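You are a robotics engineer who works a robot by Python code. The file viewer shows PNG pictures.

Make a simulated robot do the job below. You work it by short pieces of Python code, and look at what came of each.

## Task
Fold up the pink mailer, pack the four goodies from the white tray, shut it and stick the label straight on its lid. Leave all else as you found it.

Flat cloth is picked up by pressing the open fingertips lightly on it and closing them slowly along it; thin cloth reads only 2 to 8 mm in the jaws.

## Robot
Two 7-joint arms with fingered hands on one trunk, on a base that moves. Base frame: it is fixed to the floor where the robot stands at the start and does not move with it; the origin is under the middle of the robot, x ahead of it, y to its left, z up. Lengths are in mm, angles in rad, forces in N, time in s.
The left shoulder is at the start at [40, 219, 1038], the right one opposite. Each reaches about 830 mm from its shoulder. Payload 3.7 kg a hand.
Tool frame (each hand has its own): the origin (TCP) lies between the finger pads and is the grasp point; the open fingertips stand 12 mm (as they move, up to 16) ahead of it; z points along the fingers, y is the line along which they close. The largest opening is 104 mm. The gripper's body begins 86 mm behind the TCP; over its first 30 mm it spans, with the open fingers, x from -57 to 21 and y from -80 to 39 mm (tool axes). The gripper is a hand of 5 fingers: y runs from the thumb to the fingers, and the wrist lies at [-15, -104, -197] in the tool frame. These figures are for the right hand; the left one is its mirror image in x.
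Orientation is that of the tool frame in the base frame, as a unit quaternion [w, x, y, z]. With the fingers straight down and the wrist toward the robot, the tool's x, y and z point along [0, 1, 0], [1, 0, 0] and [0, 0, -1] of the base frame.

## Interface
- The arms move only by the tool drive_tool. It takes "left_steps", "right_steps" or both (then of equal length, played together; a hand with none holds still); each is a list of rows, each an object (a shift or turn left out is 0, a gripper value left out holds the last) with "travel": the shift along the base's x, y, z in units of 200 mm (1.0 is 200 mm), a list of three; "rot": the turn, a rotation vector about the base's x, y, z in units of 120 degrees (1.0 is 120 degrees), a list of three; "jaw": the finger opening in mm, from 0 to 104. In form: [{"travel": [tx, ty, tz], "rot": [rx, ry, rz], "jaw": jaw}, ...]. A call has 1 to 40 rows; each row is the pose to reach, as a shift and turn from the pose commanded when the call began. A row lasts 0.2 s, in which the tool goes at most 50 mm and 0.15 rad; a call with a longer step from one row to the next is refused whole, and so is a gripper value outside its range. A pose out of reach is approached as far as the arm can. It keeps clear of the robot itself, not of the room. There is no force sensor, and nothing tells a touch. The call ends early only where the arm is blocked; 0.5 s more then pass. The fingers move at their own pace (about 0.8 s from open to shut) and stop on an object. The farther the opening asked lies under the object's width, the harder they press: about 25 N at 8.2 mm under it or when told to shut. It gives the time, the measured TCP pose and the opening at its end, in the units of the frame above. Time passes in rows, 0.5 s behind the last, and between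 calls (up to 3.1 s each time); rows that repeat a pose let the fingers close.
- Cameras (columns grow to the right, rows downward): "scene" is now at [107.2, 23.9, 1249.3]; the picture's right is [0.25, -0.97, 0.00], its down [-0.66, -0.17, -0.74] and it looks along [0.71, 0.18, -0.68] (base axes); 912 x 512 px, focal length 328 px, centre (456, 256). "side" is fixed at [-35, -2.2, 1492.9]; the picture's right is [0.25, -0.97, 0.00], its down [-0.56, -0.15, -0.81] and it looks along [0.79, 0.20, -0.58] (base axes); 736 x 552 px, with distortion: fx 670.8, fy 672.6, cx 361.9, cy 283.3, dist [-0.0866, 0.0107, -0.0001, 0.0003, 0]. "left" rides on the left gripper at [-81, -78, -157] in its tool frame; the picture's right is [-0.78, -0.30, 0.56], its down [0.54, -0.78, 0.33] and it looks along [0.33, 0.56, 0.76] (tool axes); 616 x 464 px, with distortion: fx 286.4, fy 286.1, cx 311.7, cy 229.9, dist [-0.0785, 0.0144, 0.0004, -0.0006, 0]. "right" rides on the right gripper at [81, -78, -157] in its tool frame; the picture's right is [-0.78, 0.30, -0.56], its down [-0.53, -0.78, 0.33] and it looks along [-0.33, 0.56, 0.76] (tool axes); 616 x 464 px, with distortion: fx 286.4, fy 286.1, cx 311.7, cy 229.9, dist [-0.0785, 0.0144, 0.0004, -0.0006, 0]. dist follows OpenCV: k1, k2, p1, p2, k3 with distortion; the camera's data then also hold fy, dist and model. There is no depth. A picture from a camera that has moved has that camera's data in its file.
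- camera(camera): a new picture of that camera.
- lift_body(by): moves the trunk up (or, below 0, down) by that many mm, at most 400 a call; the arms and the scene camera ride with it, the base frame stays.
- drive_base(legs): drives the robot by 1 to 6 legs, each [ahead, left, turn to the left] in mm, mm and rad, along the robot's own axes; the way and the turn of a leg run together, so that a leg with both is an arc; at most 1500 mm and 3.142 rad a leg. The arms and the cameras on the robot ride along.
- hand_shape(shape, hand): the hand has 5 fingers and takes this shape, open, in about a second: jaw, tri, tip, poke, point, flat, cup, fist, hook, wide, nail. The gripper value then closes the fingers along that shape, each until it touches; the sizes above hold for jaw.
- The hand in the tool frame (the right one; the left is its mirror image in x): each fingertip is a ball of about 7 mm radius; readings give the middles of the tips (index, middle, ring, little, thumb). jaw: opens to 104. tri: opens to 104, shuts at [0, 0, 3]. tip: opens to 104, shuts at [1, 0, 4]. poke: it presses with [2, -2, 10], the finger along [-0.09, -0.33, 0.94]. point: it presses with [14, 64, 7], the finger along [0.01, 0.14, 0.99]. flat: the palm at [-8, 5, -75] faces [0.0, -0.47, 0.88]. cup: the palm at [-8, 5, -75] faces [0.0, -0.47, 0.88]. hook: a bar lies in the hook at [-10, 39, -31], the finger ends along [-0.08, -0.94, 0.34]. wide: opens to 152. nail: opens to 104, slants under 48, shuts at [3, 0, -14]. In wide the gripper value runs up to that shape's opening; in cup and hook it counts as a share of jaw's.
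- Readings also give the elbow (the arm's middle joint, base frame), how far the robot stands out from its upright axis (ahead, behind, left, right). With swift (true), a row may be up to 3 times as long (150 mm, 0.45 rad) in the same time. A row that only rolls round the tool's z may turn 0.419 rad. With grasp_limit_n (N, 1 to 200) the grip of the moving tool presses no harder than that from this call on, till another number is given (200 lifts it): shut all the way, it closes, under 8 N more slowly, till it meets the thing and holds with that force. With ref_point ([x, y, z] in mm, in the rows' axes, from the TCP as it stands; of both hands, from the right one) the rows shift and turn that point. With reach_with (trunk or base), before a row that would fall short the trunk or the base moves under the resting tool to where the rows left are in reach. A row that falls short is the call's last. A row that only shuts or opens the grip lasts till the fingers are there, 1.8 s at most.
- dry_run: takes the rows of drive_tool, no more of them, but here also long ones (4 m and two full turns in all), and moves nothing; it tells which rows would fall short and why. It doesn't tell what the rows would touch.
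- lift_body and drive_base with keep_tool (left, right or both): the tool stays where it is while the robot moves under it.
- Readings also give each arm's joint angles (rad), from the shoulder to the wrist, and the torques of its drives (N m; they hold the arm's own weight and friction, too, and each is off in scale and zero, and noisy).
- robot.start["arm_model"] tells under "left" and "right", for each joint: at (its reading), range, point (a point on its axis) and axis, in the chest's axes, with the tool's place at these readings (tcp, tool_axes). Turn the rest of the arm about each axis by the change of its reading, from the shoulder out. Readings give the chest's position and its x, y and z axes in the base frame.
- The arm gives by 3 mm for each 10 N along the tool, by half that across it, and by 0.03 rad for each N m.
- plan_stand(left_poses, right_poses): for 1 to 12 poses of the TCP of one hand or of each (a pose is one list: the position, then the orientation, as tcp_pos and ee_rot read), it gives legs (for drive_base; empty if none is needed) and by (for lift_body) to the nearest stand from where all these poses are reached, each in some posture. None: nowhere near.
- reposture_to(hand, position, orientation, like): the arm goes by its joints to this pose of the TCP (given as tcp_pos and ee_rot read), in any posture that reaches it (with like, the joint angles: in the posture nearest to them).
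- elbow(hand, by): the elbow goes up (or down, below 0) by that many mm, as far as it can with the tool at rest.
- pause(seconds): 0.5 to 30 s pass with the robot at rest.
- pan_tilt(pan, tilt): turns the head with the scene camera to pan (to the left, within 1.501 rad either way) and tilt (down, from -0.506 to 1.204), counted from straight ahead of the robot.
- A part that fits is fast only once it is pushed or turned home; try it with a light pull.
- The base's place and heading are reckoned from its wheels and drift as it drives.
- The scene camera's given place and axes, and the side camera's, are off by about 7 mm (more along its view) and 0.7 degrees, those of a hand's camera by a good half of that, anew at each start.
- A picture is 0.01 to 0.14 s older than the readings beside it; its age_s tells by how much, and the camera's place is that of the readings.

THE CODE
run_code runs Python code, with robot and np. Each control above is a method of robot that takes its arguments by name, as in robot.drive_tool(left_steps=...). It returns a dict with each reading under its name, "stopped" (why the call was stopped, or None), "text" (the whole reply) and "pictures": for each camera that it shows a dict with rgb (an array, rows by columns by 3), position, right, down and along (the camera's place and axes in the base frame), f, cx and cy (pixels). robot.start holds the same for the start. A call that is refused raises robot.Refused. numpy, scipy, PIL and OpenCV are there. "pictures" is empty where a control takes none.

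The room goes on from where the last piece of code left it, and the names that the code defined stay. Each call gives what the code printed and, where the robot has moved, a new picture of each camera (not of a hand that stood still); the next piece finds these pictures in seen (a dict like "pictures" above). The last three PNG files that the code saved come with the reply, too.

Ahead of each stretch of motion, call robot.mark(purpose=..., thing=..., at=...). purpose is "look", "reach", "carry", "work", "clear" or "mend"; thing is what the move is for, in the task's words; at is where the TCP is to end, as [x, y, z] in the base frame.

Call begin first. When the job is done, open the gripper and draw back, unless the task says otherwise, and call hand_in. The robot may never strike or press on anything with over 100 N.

Request:
begin()

```text
The code runs in /workdir/runs/start0.
t: 0.0
left_tcp_pos: [389.4, 325.7, 1022.6]
left_ee_rot: [0.001, 0.707, 0.708, -0.001]
left_finger_gap: 103.6
left_shape: jaw
left_fingertips: [[-6.0, 57.7, 3.5], [10.5, 58.9, 3.5], [27.3, 59.8, -0.4], [43.3, 56.9, -18.7], [0.3, -58.7, 2.1]]
left_joint angles: [0.005, 1.927, 0.478, 2.142, 1.714, -1.26, 0.74]
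left_joint torques: [5.36, 8.56, 5.39, -3.92, -0.52, 0.58, 0.04]
left_elbow: [57.2, 513.4, 1157.3]
right_tcp_pos: [358.4, -32.5, 995.1]
right_ee_rot: [0.0, 0.707, 0.708, 0.0]
right_finger_gap: 103.8
right_shape: jaw
right_fingertips: [[5.8, 57.7, 3.2], [-11.7, 59.0, 4.0], [-27.7, 59.5, 0.1], [-42.9, 56.8, -19.3], [0.3, -59.7, 2.4]]
right_joint angles: [1.991, 0.44, -1.367, 2.199, 1.466, -1.773, 1.728]
right_joint torques: [13.89, -0.16, 2.88, -1.55, -1.13, 0.24, 0.02]
right_elbow: [308.7, -335.9, 1163.1]
trunk travel left (down, up): [-275.0, 196.0]
robot x, y, heading: [-0.2, 0.5, -0.002]
stands out: [466.0, 410.0, 592.0, 399.0]
chest position: [1.0, 1.1, 1036.9]
chest axes: [[1.0, 0.0, -0.0006], [0.0, 1.0, -0.0014], [0.0006, 0.0014, 1.0]]
head pan, tilt: [0.253, 0.742]
at 0 s; pictures: scene, right, left, side
```

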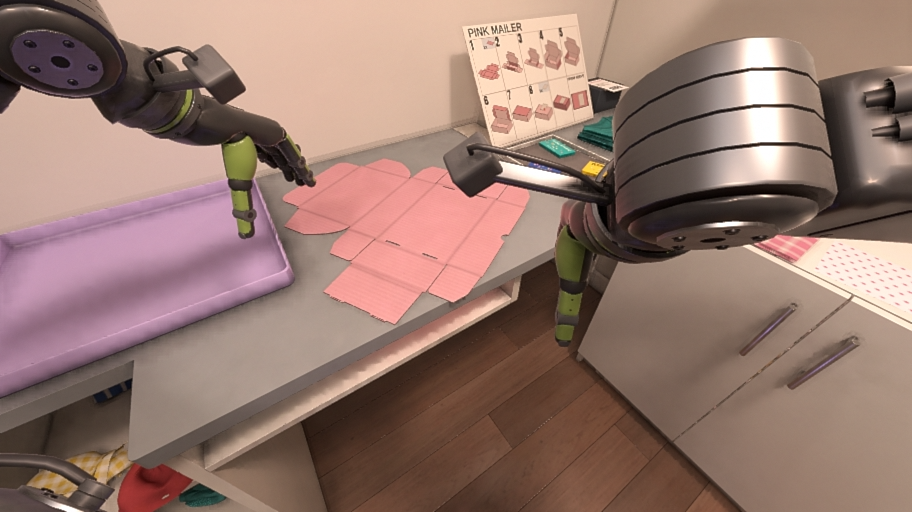

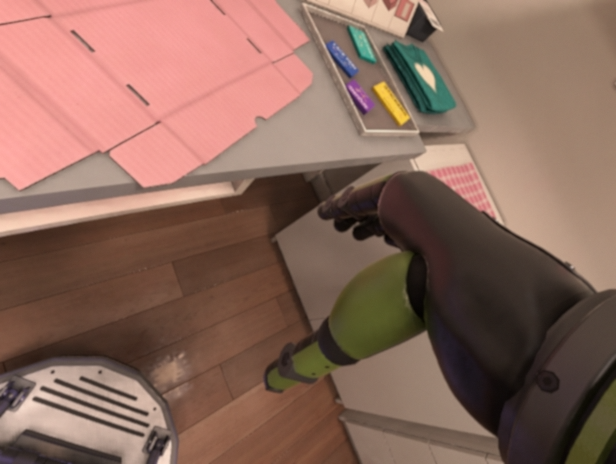

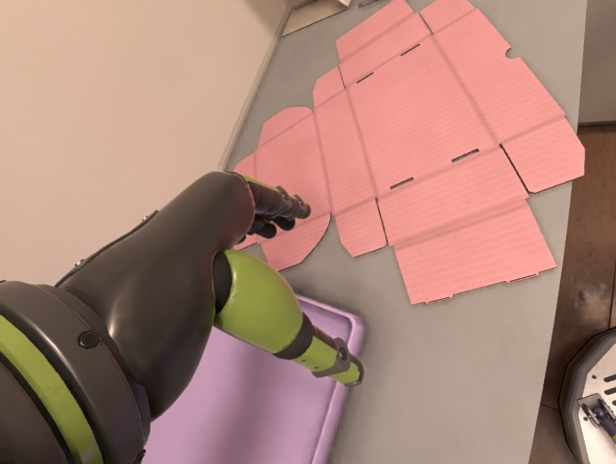

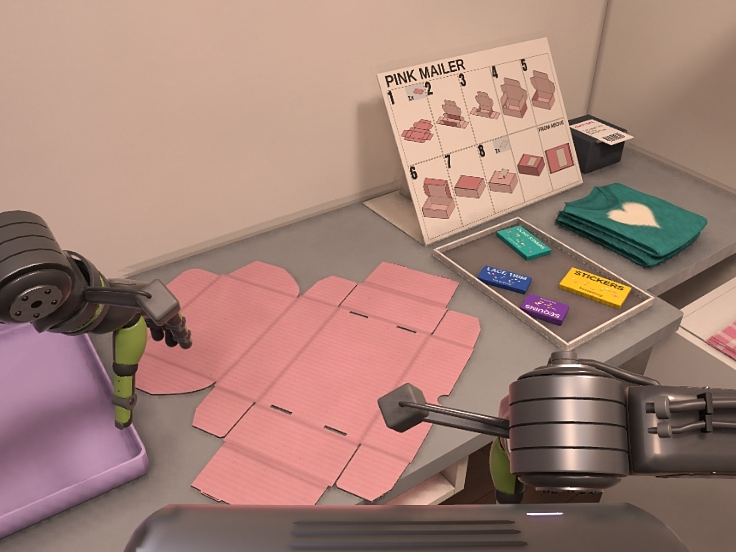

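```python
import numpy as np, cv2, json
from PIL import Image
print(robot.start.keys())
print(robot.start['text'])
P=robot.start['pictures']
for k,v in P.items():
    print(k,{a:(b if a!='rgb' else b.shape) for a,b in v.items()})
def crop(img,x0,y0,x1,y1,s,name):
    im=Image.fromarray(img[y0:y1,x0:x1]).resize((int((x1-x0)*s),int((y1-y0)*s)),Image.LANCZOS)
    im.save(name)
crop(P['side']['rgb'],365,25,645,255,5,'card.png')
crop(P['scene']['rgb'],455,5,640,160,7,'card2.png')
print(robot.start['arm_model'])
```

```text
dict_keys(['stopped', 'text', 't', 'left_tcp_pos', 'left_ee_rot', 'left_finger_gap', 'left_shape', 'left_fingertips', 'left_joint angles', 'left_joint torques', 'left_elbow', 'right_tcp_pos', 'right_ee_rot', 'right_finger_gap', 'right_shape', 'right_fingertips', 'right_joint angles', 'right_joint torques', 'right_elbow', 'trunk travel left (down, up)', 'robot x, y, heading', 'stands out', 'chest position', 'chest axes', 'head pan, tilt', 'pictures', 'arm_model'])
t: 0.0
left_tcp_pos: [389.4, 325.7, 1022.6]
left_ee_rot: [0.001, 0.707, 0.708, -0.001]
left_finger_gap: 103.6
left_shape: jaw
left_fingertips: [[-6.0, 57.7, 3.5], [10.5, 58.9, 3.5], [27.3, 59.8, -0.4], [43.3, 56.9, -18.7], [0.3, -58.7, 2.1]]
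left_joint angles: [0.005, 1.927, 0.478, 2.142, 1.714, -1.26, 0.74]
left_joint torques: [5.36, 8.56, 5.39, -3.92, -0.52, 0.58, 0.04]
left_elbow: [57.2, 513.4, 1157.3]
right_tcp_pos: [358.4, -32.5, 995.1]
right_ee_rot: [0.0, 0.707, 0.708, 0.0]
right_finger_gap: 103.8
right_shape: jaw
right_fingertips: [[5.8, 57.7, 3.2], [-11.7, 59.0, 4.0], [-27.7, 59.5, 0.1], [-42.9, 56.8, -19.3], [0.3, -59.7, 2.4]]
right_joint angles: [1.991, 0.44, -1.367, 2.199, 1.466, -1.773, 1.728]
right_joint torques: [13.89, -0.16, 2.88, -1.55, -1.13, 0.24, 0.02]
right_elbow: [308.7, -335.9, 1163.1]
trunk travel left (down, up): [-275.0, 196.0]
robot x, y, heading: [-0.2, 0.5, -0.002]
stands out: [466.0, 410.0, 592.0, 399.0]
chest position: [1.0, 1.1, 1036.9]
chest axes: [[1.0, 0.0, -0.0006], [0.0, 1.0, -0.0014], [0.0006, 0.0014, 1.0]]
head pan, tilt: [0.253, 0.742]
scene {'position': array([ 107.2,   23.9, 1249.3]), 'right': array([ 0.2495, -0.9684,  0.0012]), 'down': array([-0.6552, -0.1697, -0.7361]), 'along': array([ 0.713 ,  0.1829, -0.6769]), 'f': 328.1, 'cx': 456.0, 'cy': 256.0, 'age_s': 0.031, 'rgb': (512, 912, 3)}
right {'position': array([ 281. ,   47.8, 1151.8]), 'right': array([ 0.2962, -0.7769,  0.5555]), 'down': array([-0.7769, -0.5343, -0.333 ]), 'along': array([ 0.5556, -0.333 , -0.7619]), 'f': 286.4, 'cx': 311.7, 'cy': 229.9, 'fy': 286.1, 'dist': array([-0.0785,  0.0144,  0.0004, -0.0006,  0.    ]), 'model': 'radial', 'age_s': 0.033, 'rgb': (464, 616, 3)}
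left {'position': array([ 312.3,  245.8, 1179. ]), 'right': array([-0.2955, -0.7768, -0.5561]), 'down': array([-0.778 ,  0.5335, -0.3316]), 'along': array([ 0.5543,  0.3347, -0.7621]), 'f': 286.4, 'cx': 311.7, 'cy': 229.9, 'fy': 286.1, 'dist': array([-0.0785,  0.0144,  0.0004, -0.0006,  0.    ]), 'model': 'radial', 'age_s': 0.041, 'rgb': (464, 616, 3)}
side {'position': array([ -35. ,   -2.2, 1492.9]), 'right': array([ 0.2511, -0.968 ,  0.    ]), 'down': array([-0.5637, -0.1462, -0.8129]), 'along': array([ 0.7869,  0.2042, -0.5823]), 'f': 670.8, 'cx': 361.9, 'cy': 283.3, 'fy': 672.6, 'dist': array([-0.0866,  0.0107, -0.0001,  0.0003,  0.    ]), 'model': 'radial', 'age_s': 0.025, 'rgb': (552, 736, 3)}
{'left': {'at': [0.00576, 1.92667, 0.47874, 2.14152, 1.71322, -1.26048, 0.74072], 'range': [[-1.15192, 2.96706], [-0.40143, 2.56563], [-2.56563, 2.56563], [0.03491, 2.51327], [-2.86234, 2.86234], [-2.00713, 2.00713], [-3.00197, 3.00197]], 'point': [[39.4, 149.2, 0.8], [39.4, 217.7, 0.9], [39.2, 306.9, 34.2], [56.4, 511.7, 120.6], [135.8, 465.6, 147.9], [284.3, 337.8, 183.6], [317.5, 337.9, 139.7]], 'axis': [[0.0, -1.0, -0.0014], [1.0, 0.0, 0.0063], [0.0022, -0.9369, -0.3497], [0.4659, 0.3104, -0.8286], [-0.7458, 0.6417, -0.1789], [-0.5375, -0.7383, -0.4075], [-0.6026, -0.0018, 0.7981]], 'slides': [False, False, False, False, False, False, False], 'tcp': [389.0, 323.2, -13.6], 'tool_axes': [[-0.0014, 1.0, 0.0012], [1.0, 0.0014, 0.001], [0.001, 0.0012, -1.0]]}, 'right': {'at': [1.99125, 0.44035, -1.36729, 2.19877, 1.4652, -1.77325, 1.72805], 'range': [[-1.15192, 2.96706], [-0.40143, 2.56563], [-2.56563, 2.56563], [0.03491, 2.51327], [-2.86234, 2.86234], [-2.00713, 2.00713], [-3.00197, 3.00197]], 'point': [[39.4, -152.0, 0.4], [39.4, -220.5, 0.3], [118.0, -261.1, 35.4], [307.3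, -338.2, 124.5], [301.3, -244.1, 141.4], [252.8, -51.5, 155.6], [285.9, -51.3, 111.7]], 'axis': [[0.0, -1.0, -0.0014], [0.4086, 0.0012, -0.9127], [0.8256, -0.4267, 0.3691], [-0.4788, -0.184, 0.8584], [-0.2437, 0.9672, 0.0714], [0.7883, 0.1546, 0.5956], [0.6025, 0.0027, -0.7981]], 'slides': [False, False, False, False, False, False, False], 'tcp': [357.4, -35.8, -41.5], 'tool_axes': [[-0.0001, 1.0, 0.0033], [1.0, 0.0001, 0.0008], [0.0008, 0.0033, -1.0]]}}
at 0 s; pictures: card.png, card2.png
```

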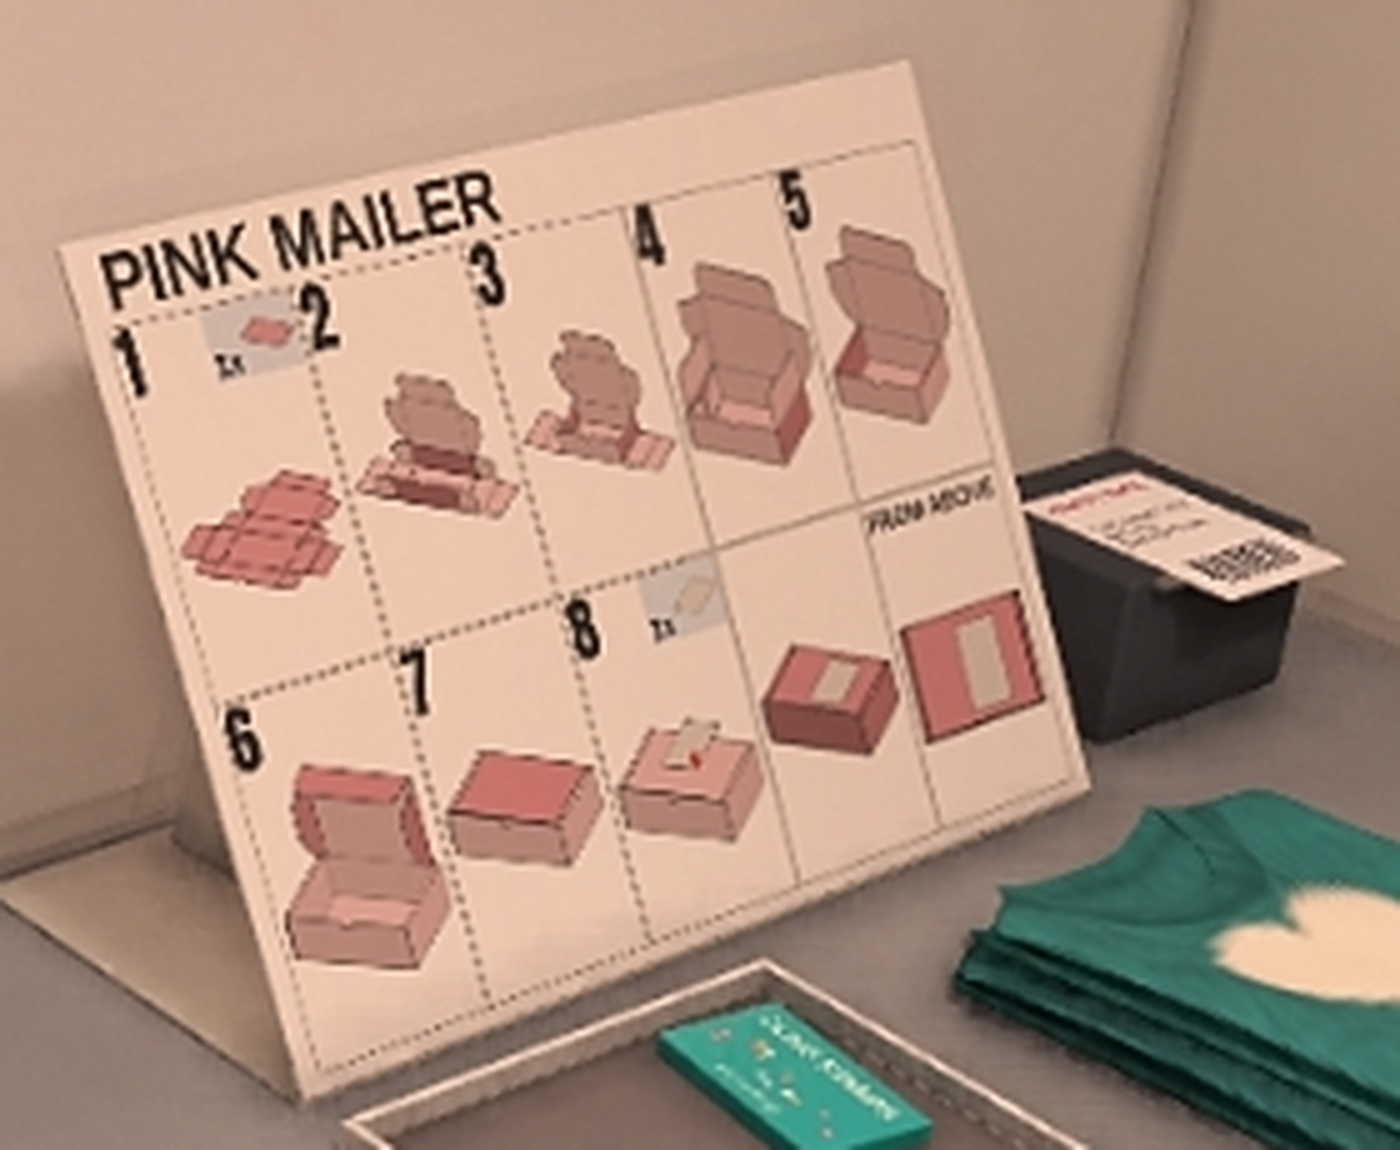

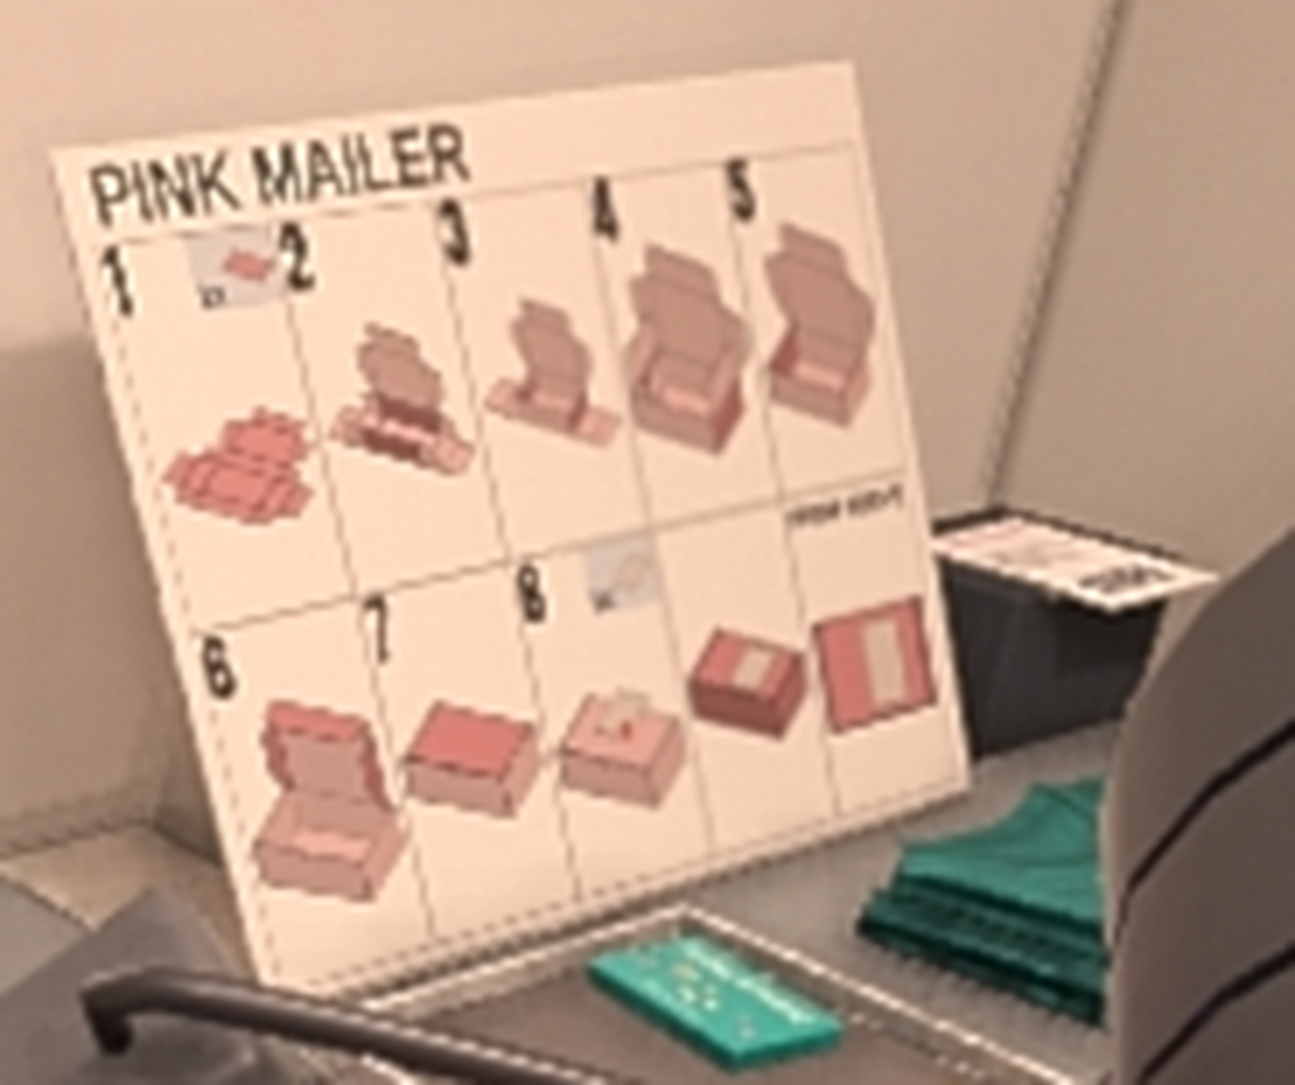

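```python
from scipy.spatial.transform import Rotation as Rot
def snap(name,n=1):
    ims=[]
    for i in range(n):
        r=robot.camera(camera=name)
        p=r['pictures'][name]
        ims.append(p['rgb'].astype(np.float32))
    p=dict(p); p['rgb']=np.clip(np.mean(ims,0)+.5,0,255).astype(np.uint8)
    return p
def Kd(p):
    K=np.array([[p['f'],0,p['cx']],[0,p.get('fy',p['f']),p['cy']],[0,0,1.]])
    return K,np.array(p.get('dist',np.zeros(5)),float)
def ray(p,uv):
    K,d=Kd(p)
    n=cv2.undistortPointsIter(np.array(uv,float).reshape(-1,1,2),K,d,None,None,(3,50,1e-9)).reshape(-1,2)
    R=np.array([p['right'],p['down'],p['along']])
    v=np.c_[n,np.ones(len(n))]@R
    return v/np.linalg.norm(v,axis=1)[:,None]
def onz(p,uv,z):
    v=ray(p,uv); o=np.array(p['position'])
    return o+v*((z-o[2])/v[:,2])[:,None]
def proj(p,X):
    K,d=Kd(p); R=np.array([p['right'],p['down'],p['along']])
    c=(np.array(X,float).reshape(-1,3)-p['position'])@R.T
    x=c[:,0]/c[:,2]; y=c[:,1]/c[:,2]; r2=x*x+y*y
    g=1+d[0]*r2+d[1]*r2*r2
    xd=x*g+2*d[2]*x*y+d[3]*(r2+2*x*x); yd=y*g+d[2]*(r2+2*y*y)+2*d[3]*x*y
    return np.c_[K[0,0]*xd+K[0,2],K[1,1]*yd+K[1,2]]
def tri(obs):
    A=np.zeros((3,3));b=np.zeros(3)
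    for p,uv in obs:
        v=ray(p,uv)[0];M=np.eye(3)-np.outer(v,v);A+=M;b+=M@p['position']
    X=np.linalg.solve(A,b)
    return X,[np.round(proj(p,X)[0]-uv,1) for p,uv in obs]
def zoom(p,x0,y0,x1,y1,s,name,grid=20,pts=None):
    img=p['rgb'] if isinstance(p,dict) else p
    im=cv2.resize(img[y0:y1,x0:x1],None,fx=s,fy=s,interpolation=cv2.INTER_CUBIC).copy()
    if grid:
        for x in range((x0//grid+1)*grid,x1,grid):
            X=int((x-x0+.5)*s); cv2.line(im,(X,0),(X,8),(0,0,255),1); cv2.putText(im,str(x),(X-12,20),0,.4,(0,0,255),1)
        for y in range((y0//grid+1)*grid,y1,grid):
            Y=int((y-y0+.5)*s); cv2.line(im,(0,Y),(8,Y),(0,0,255),1); cv2.putText(im,str(y),(10,Y+4),0,.4,(0,0,255),1)
    if pts is not None:
        for u,v in pts: cv2.circle(im,(int((u-x0+.5)*s),int((v-y0+.5)*s)),3,(0,255,0),1)
    Image.fromarray(im).save(name)
S0={k:snap(k,4) for k in ['scene','side','left','right']}
zoom(S0['side'],120,240,500,520,4,'a.png')
zoom(S0['left'],210,0,600,320,4,'b.png')
zoom(S0['right'],0,0,480,220,3,'c.png')
```

```text
at 0 s; pictures: a.png, b.png, c.png
```

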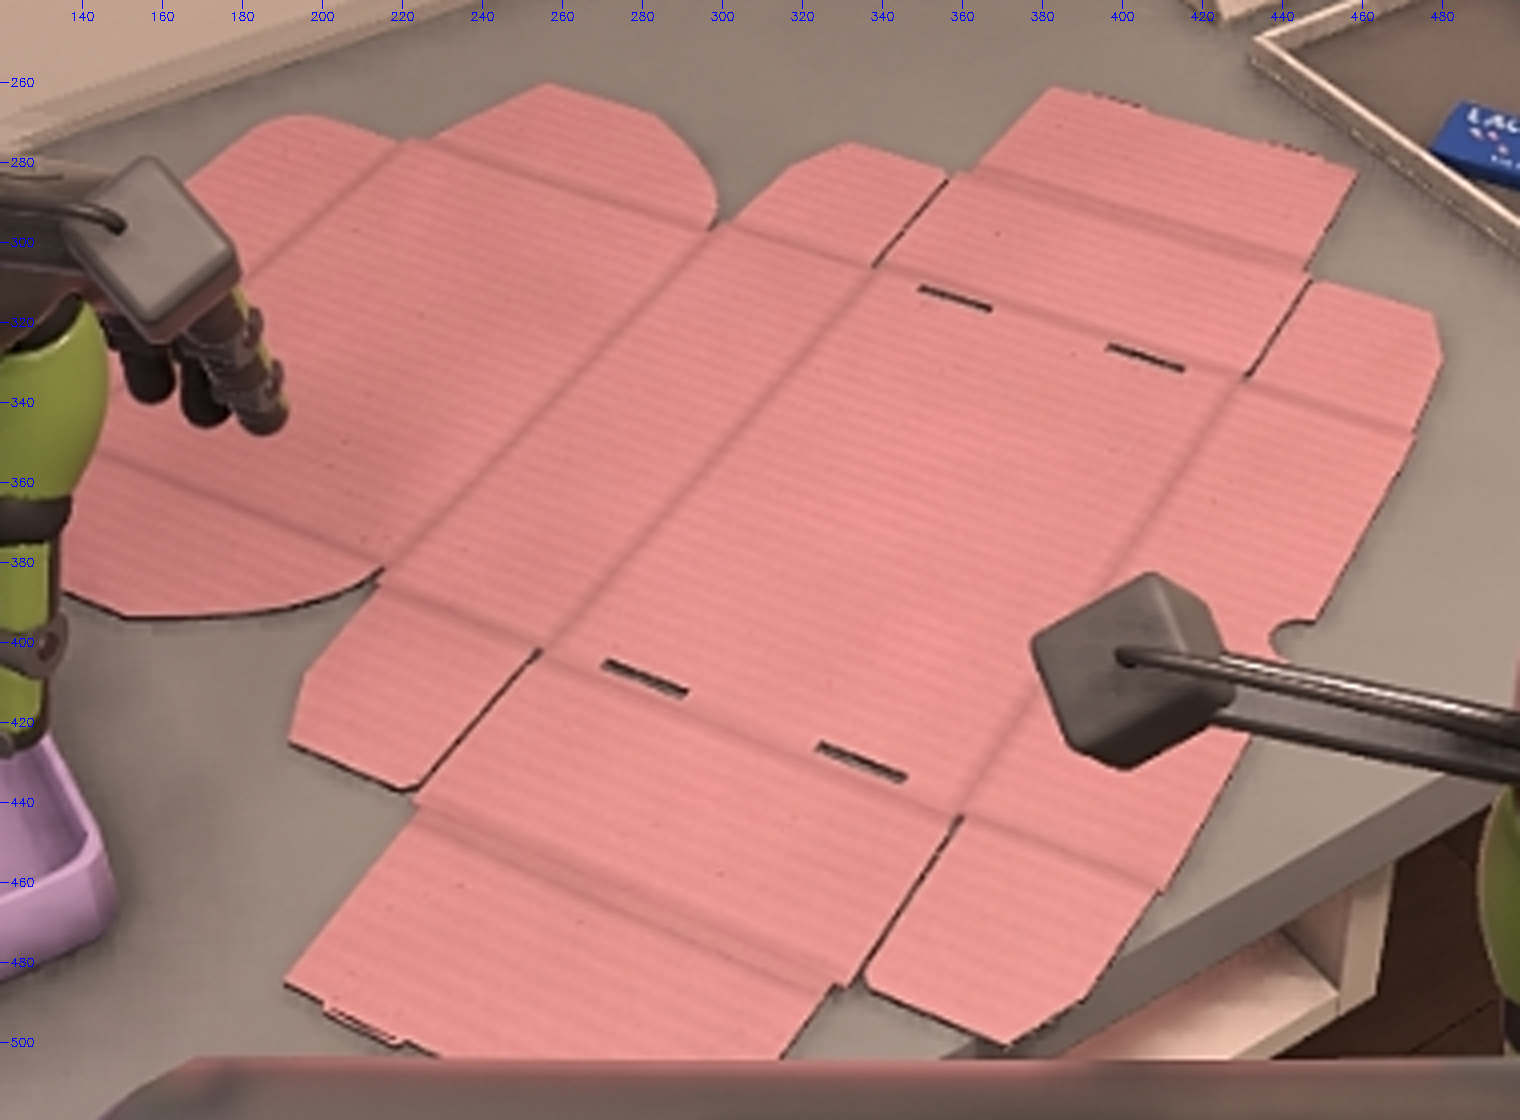

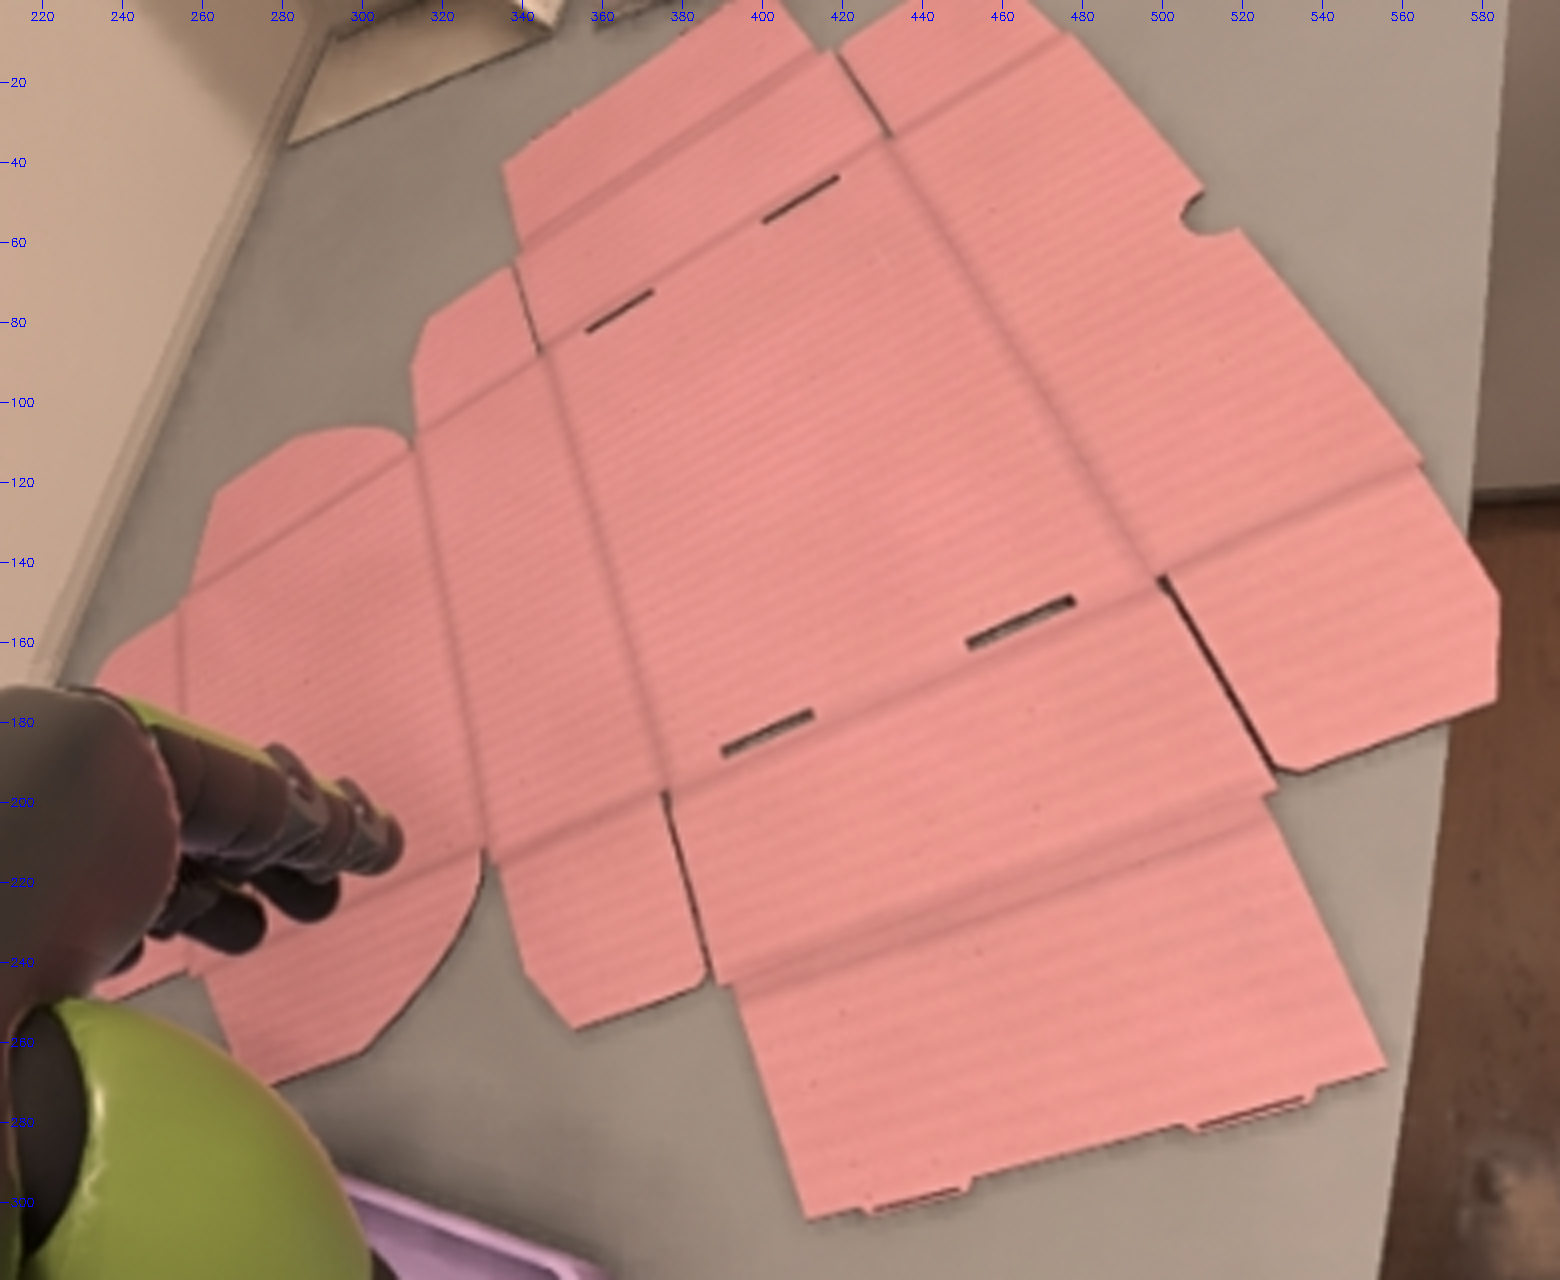

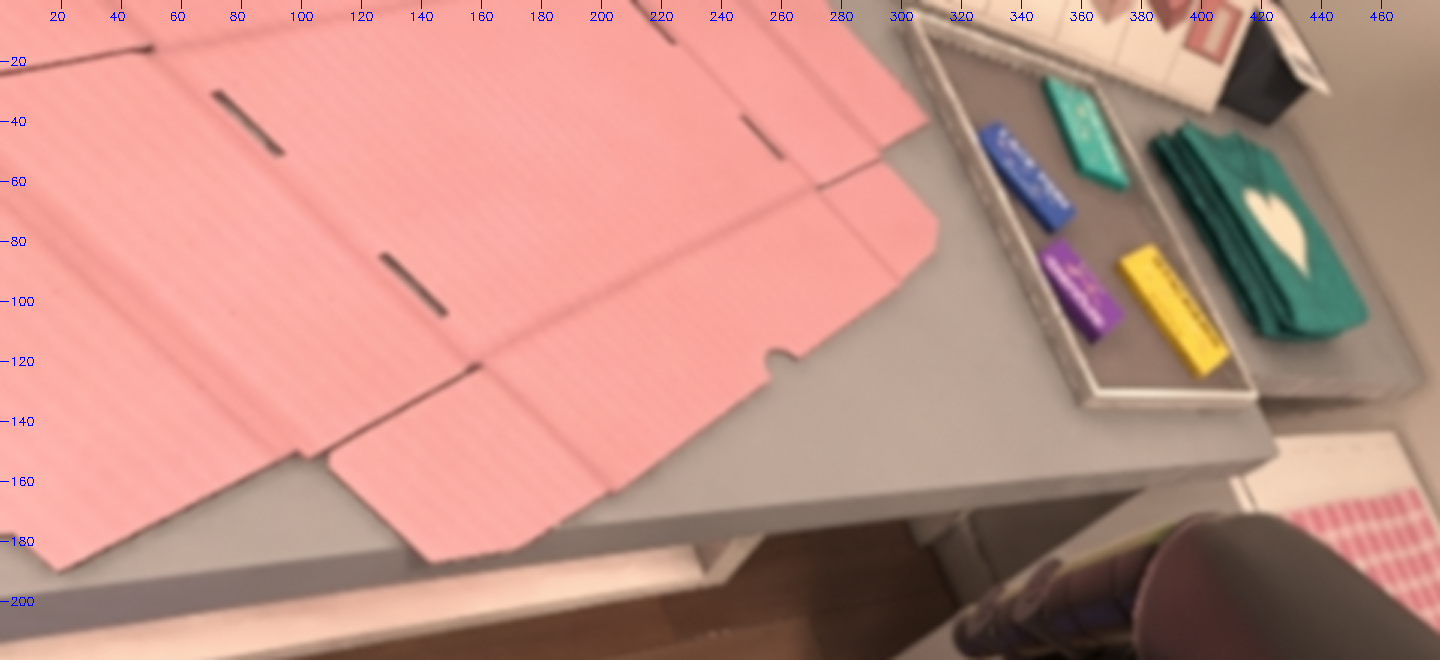

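```python
zoom(S0['scene'],270,140,550,340,5,'a.png')
def A(x,y): return np.array([120+x/4-.5,240+y/4-.5])
def B(x,y): return np.array([210+x/4-.5,y/4-.5])
def C(x,y): return np.array([x/3-.5,y/3-.5])
pts={
'slotLB':[('side',A(645,679)),('left',B(768,733)),('right',C(248,124))],
'slotLF':[('side',A(862,763)),('left',B(1021,623)),('right',C(414,285))],
'slotRF':[('side',A(1146,358)),('left',B(800,199)),('right',C(762,137))],
'slotRB':[('side',A(955,298)),('left',B(620,311))],
'earLF':[('side',A(1008,1046)),('left',B(1496,700)),('right',C(432,563))],
'inRF':[('side',A(1357,173)),('right',C(929,124))],
'inLF':[('left',B(1387,1068)),('right',C(59,572))],
'inLB':[('side',A(286,984)),('left',B(807,1219))],
'cFL':[('side',A(961,816)),('left',B(1162,577)),('right',C(480,366))],
}
for k,o in pts.items():
    X,res=tri([(S0[c],uv) for c,uv in o]); print(k,X.round(1),res)
    if len(o)==3:
        X,res=tri([(S0[c],uv) for c,uv in o[1:]]); print('    hands',X.round(1),res)
```

```text
slotLB [514.7 245.9 874.8] [array([ 0.3, -1.8]), array([0.2, 0.6]), array([-0.4,  1.4])]
    hands [514.8 245.6 876.5] [array([-0.1, -0.2]), array([-0.2,  0.2])]
slotLF [500.5 171.7 872. ] [array([-0.7, -1.7]), array([0.2, 0.1]), array([0.2, 1.9])]
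    hands [499.9 172.2 874.4] [array([-0.2, -0.5]), array([-0.4,  0.4])]
slotRF [705.7 125.6 876. ] [array([-1. , -0.4]), array([-0. , -0.4]), array([0.3, 1. ])]
    hands [703.5 126.4 877.7] [array([-0.1, -0.4]), array([-0.3,  0.3])]
slotRB [721.2 199.6 876. ] [array([-0.1,  0.2]), array([-0.1, -0.1])]
earLF [415.  105.  866.5] [array([-1.3, -1.8]), array([-0.3,  0.4]), array([1.3, 2.3])]
    hands [414.  106.5 870.8] [array([-0.1, -0.3]), array([-0.2,  0.2])]
inRF [846.6  67.5 870.6] [array([-0.6, -0.2]), array([0.3, 0.4])]
inLF [354.8 176.  870.5] [array([0.1, 0.2]), array([ 0.3, -0.2])]
inLB [386.  308.9 859.3] [array([ 1.6, -0.5]), array([-0.8,  1.6])]
cFL [488.9 137.3 870.4] [array([-0.7, -1.6]), array([0.1, 0.3]), array([0.4, 1.7])]
    hands [488.2 138.  873. ] [array([-0.1, -0.3]), array([-0.2,  0.2])]
at 0 s; pictures: a.png
```

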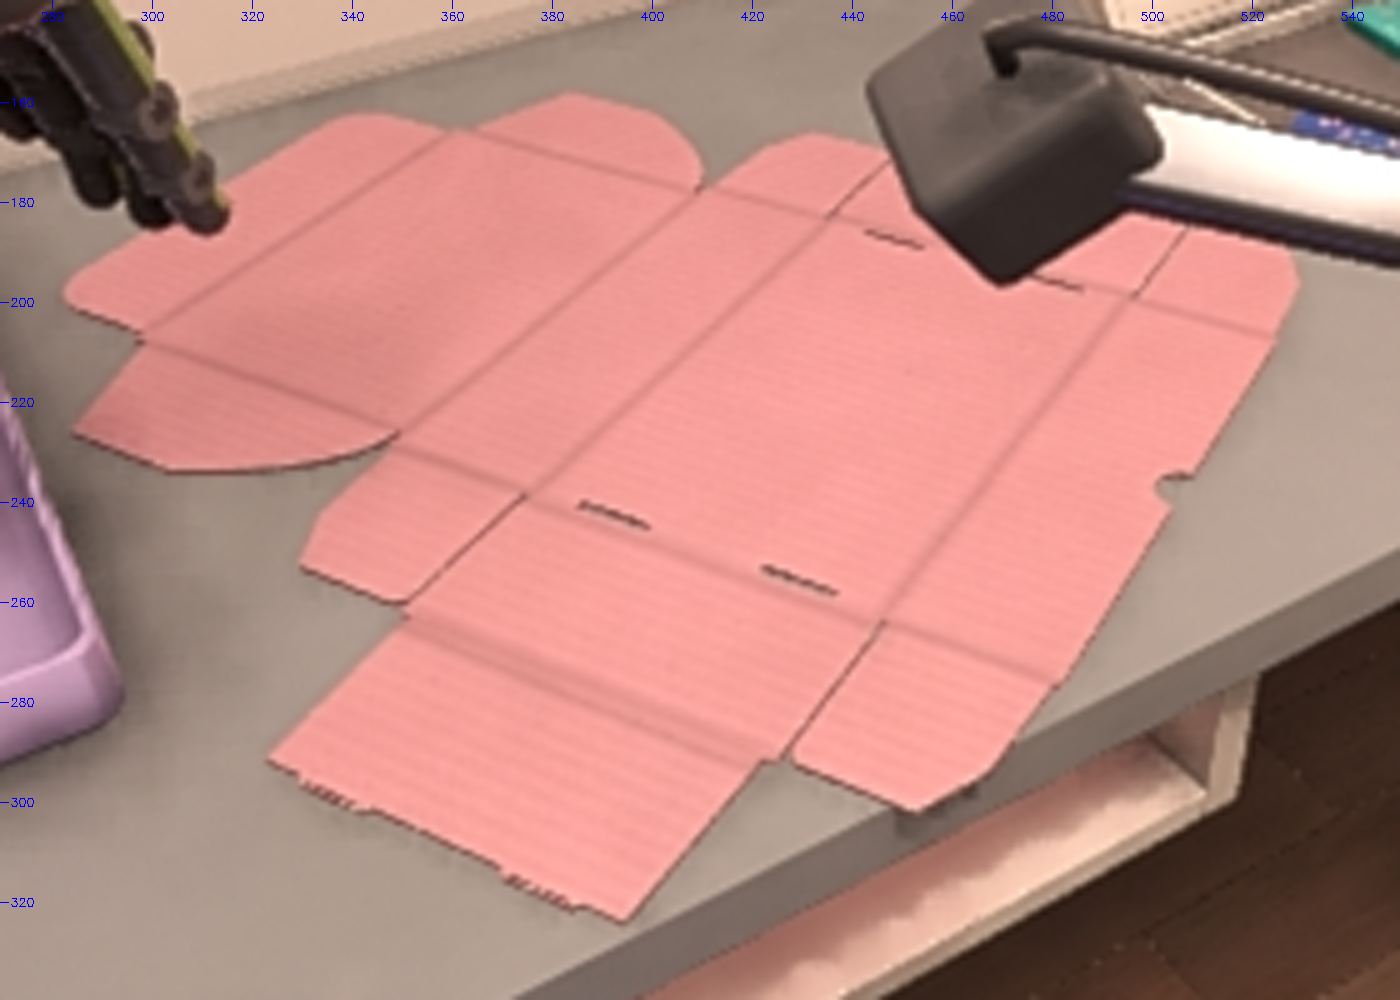

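```python
def ortho(p,z,x0,x1,y0,y1,s=1.0,F=None,grid=50):
    # picture: right = +u, up = +v of frame F=(origin, heading)
    us=np.arange(x0,x1,1/s); vs=np.arange(y1,y0,-1/s)
    U,V=np.meshgrid(us,vs)
    if F is None: X,Y=U,V
    else:
        o,h=F; X=o[0]+U*np.cos(h)-V*np.sin(h); Y=o[1]+U*np.sin(h)+V*np.cos(h)
    W=np.c_[X.ravel(),Y.ravel(),np.full(X.size,z)]
    uv=proj(p,W); d=(W-p['position'])@p['along']
    c=(W-p['position'])@np.array([p['right'],p['down']]).T/d[:,None]
    uv[(d<10)|(np.linalg.norm(c,axis=1)>1.8)]=-10
    im=cv2.remap(p['rgb'],uv[:,0].reshape(X.shape).astype(np.float32),uv[:,1].reshape(X.shape).astype(np.float32),cv2.INTER_CUBIC)
    if grid:
        ov=im.copy()
        for x in range(int(np.ceil(x0/grid))*grid,int(x1),grid):
            c=int(round((x-x0)*s)); cv2.line(ov,(c,0),(c,im.shape[0]),(0,0,255),1); cv2.putText(im,str(x),(c+2,12),0,.4,(0,0,255),1);cv2.putText(ov,str(x),(c+2,12),0,.4,(0,0,255),1)
        for y in range(int(np.ceil(y0/grid))*grid,int(y1),grid):
            r=int(round((y1-y)*s)); cv2.line(ov,(0,r),(im.shape[1],r),(0,0,255),1); cv2.putText(im,str(y),(2,r-2),0,.4,(0,0,255),1);cv2.putText(ov,str(y),(2,r-2),0,.4,(0,0,255),1)
        im=cv2.addWeighted(im,.75,ov,.25,0)
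    return im
Image.fromarray(ortho(S0['side'],873,200,1500,-400,800,1.1,grid=100)).save('a.png')
Image.fromarray(ortho(S0['scene'],873,-200,1500,-700,900,.85,grid=100)).save('b.png')
Image.fromarray(ortho(S0['left'],873,300,1000,0,650,2)).save('c.png')
```

```text
at 0 s; pictures: a.png, b.png, c.png
```

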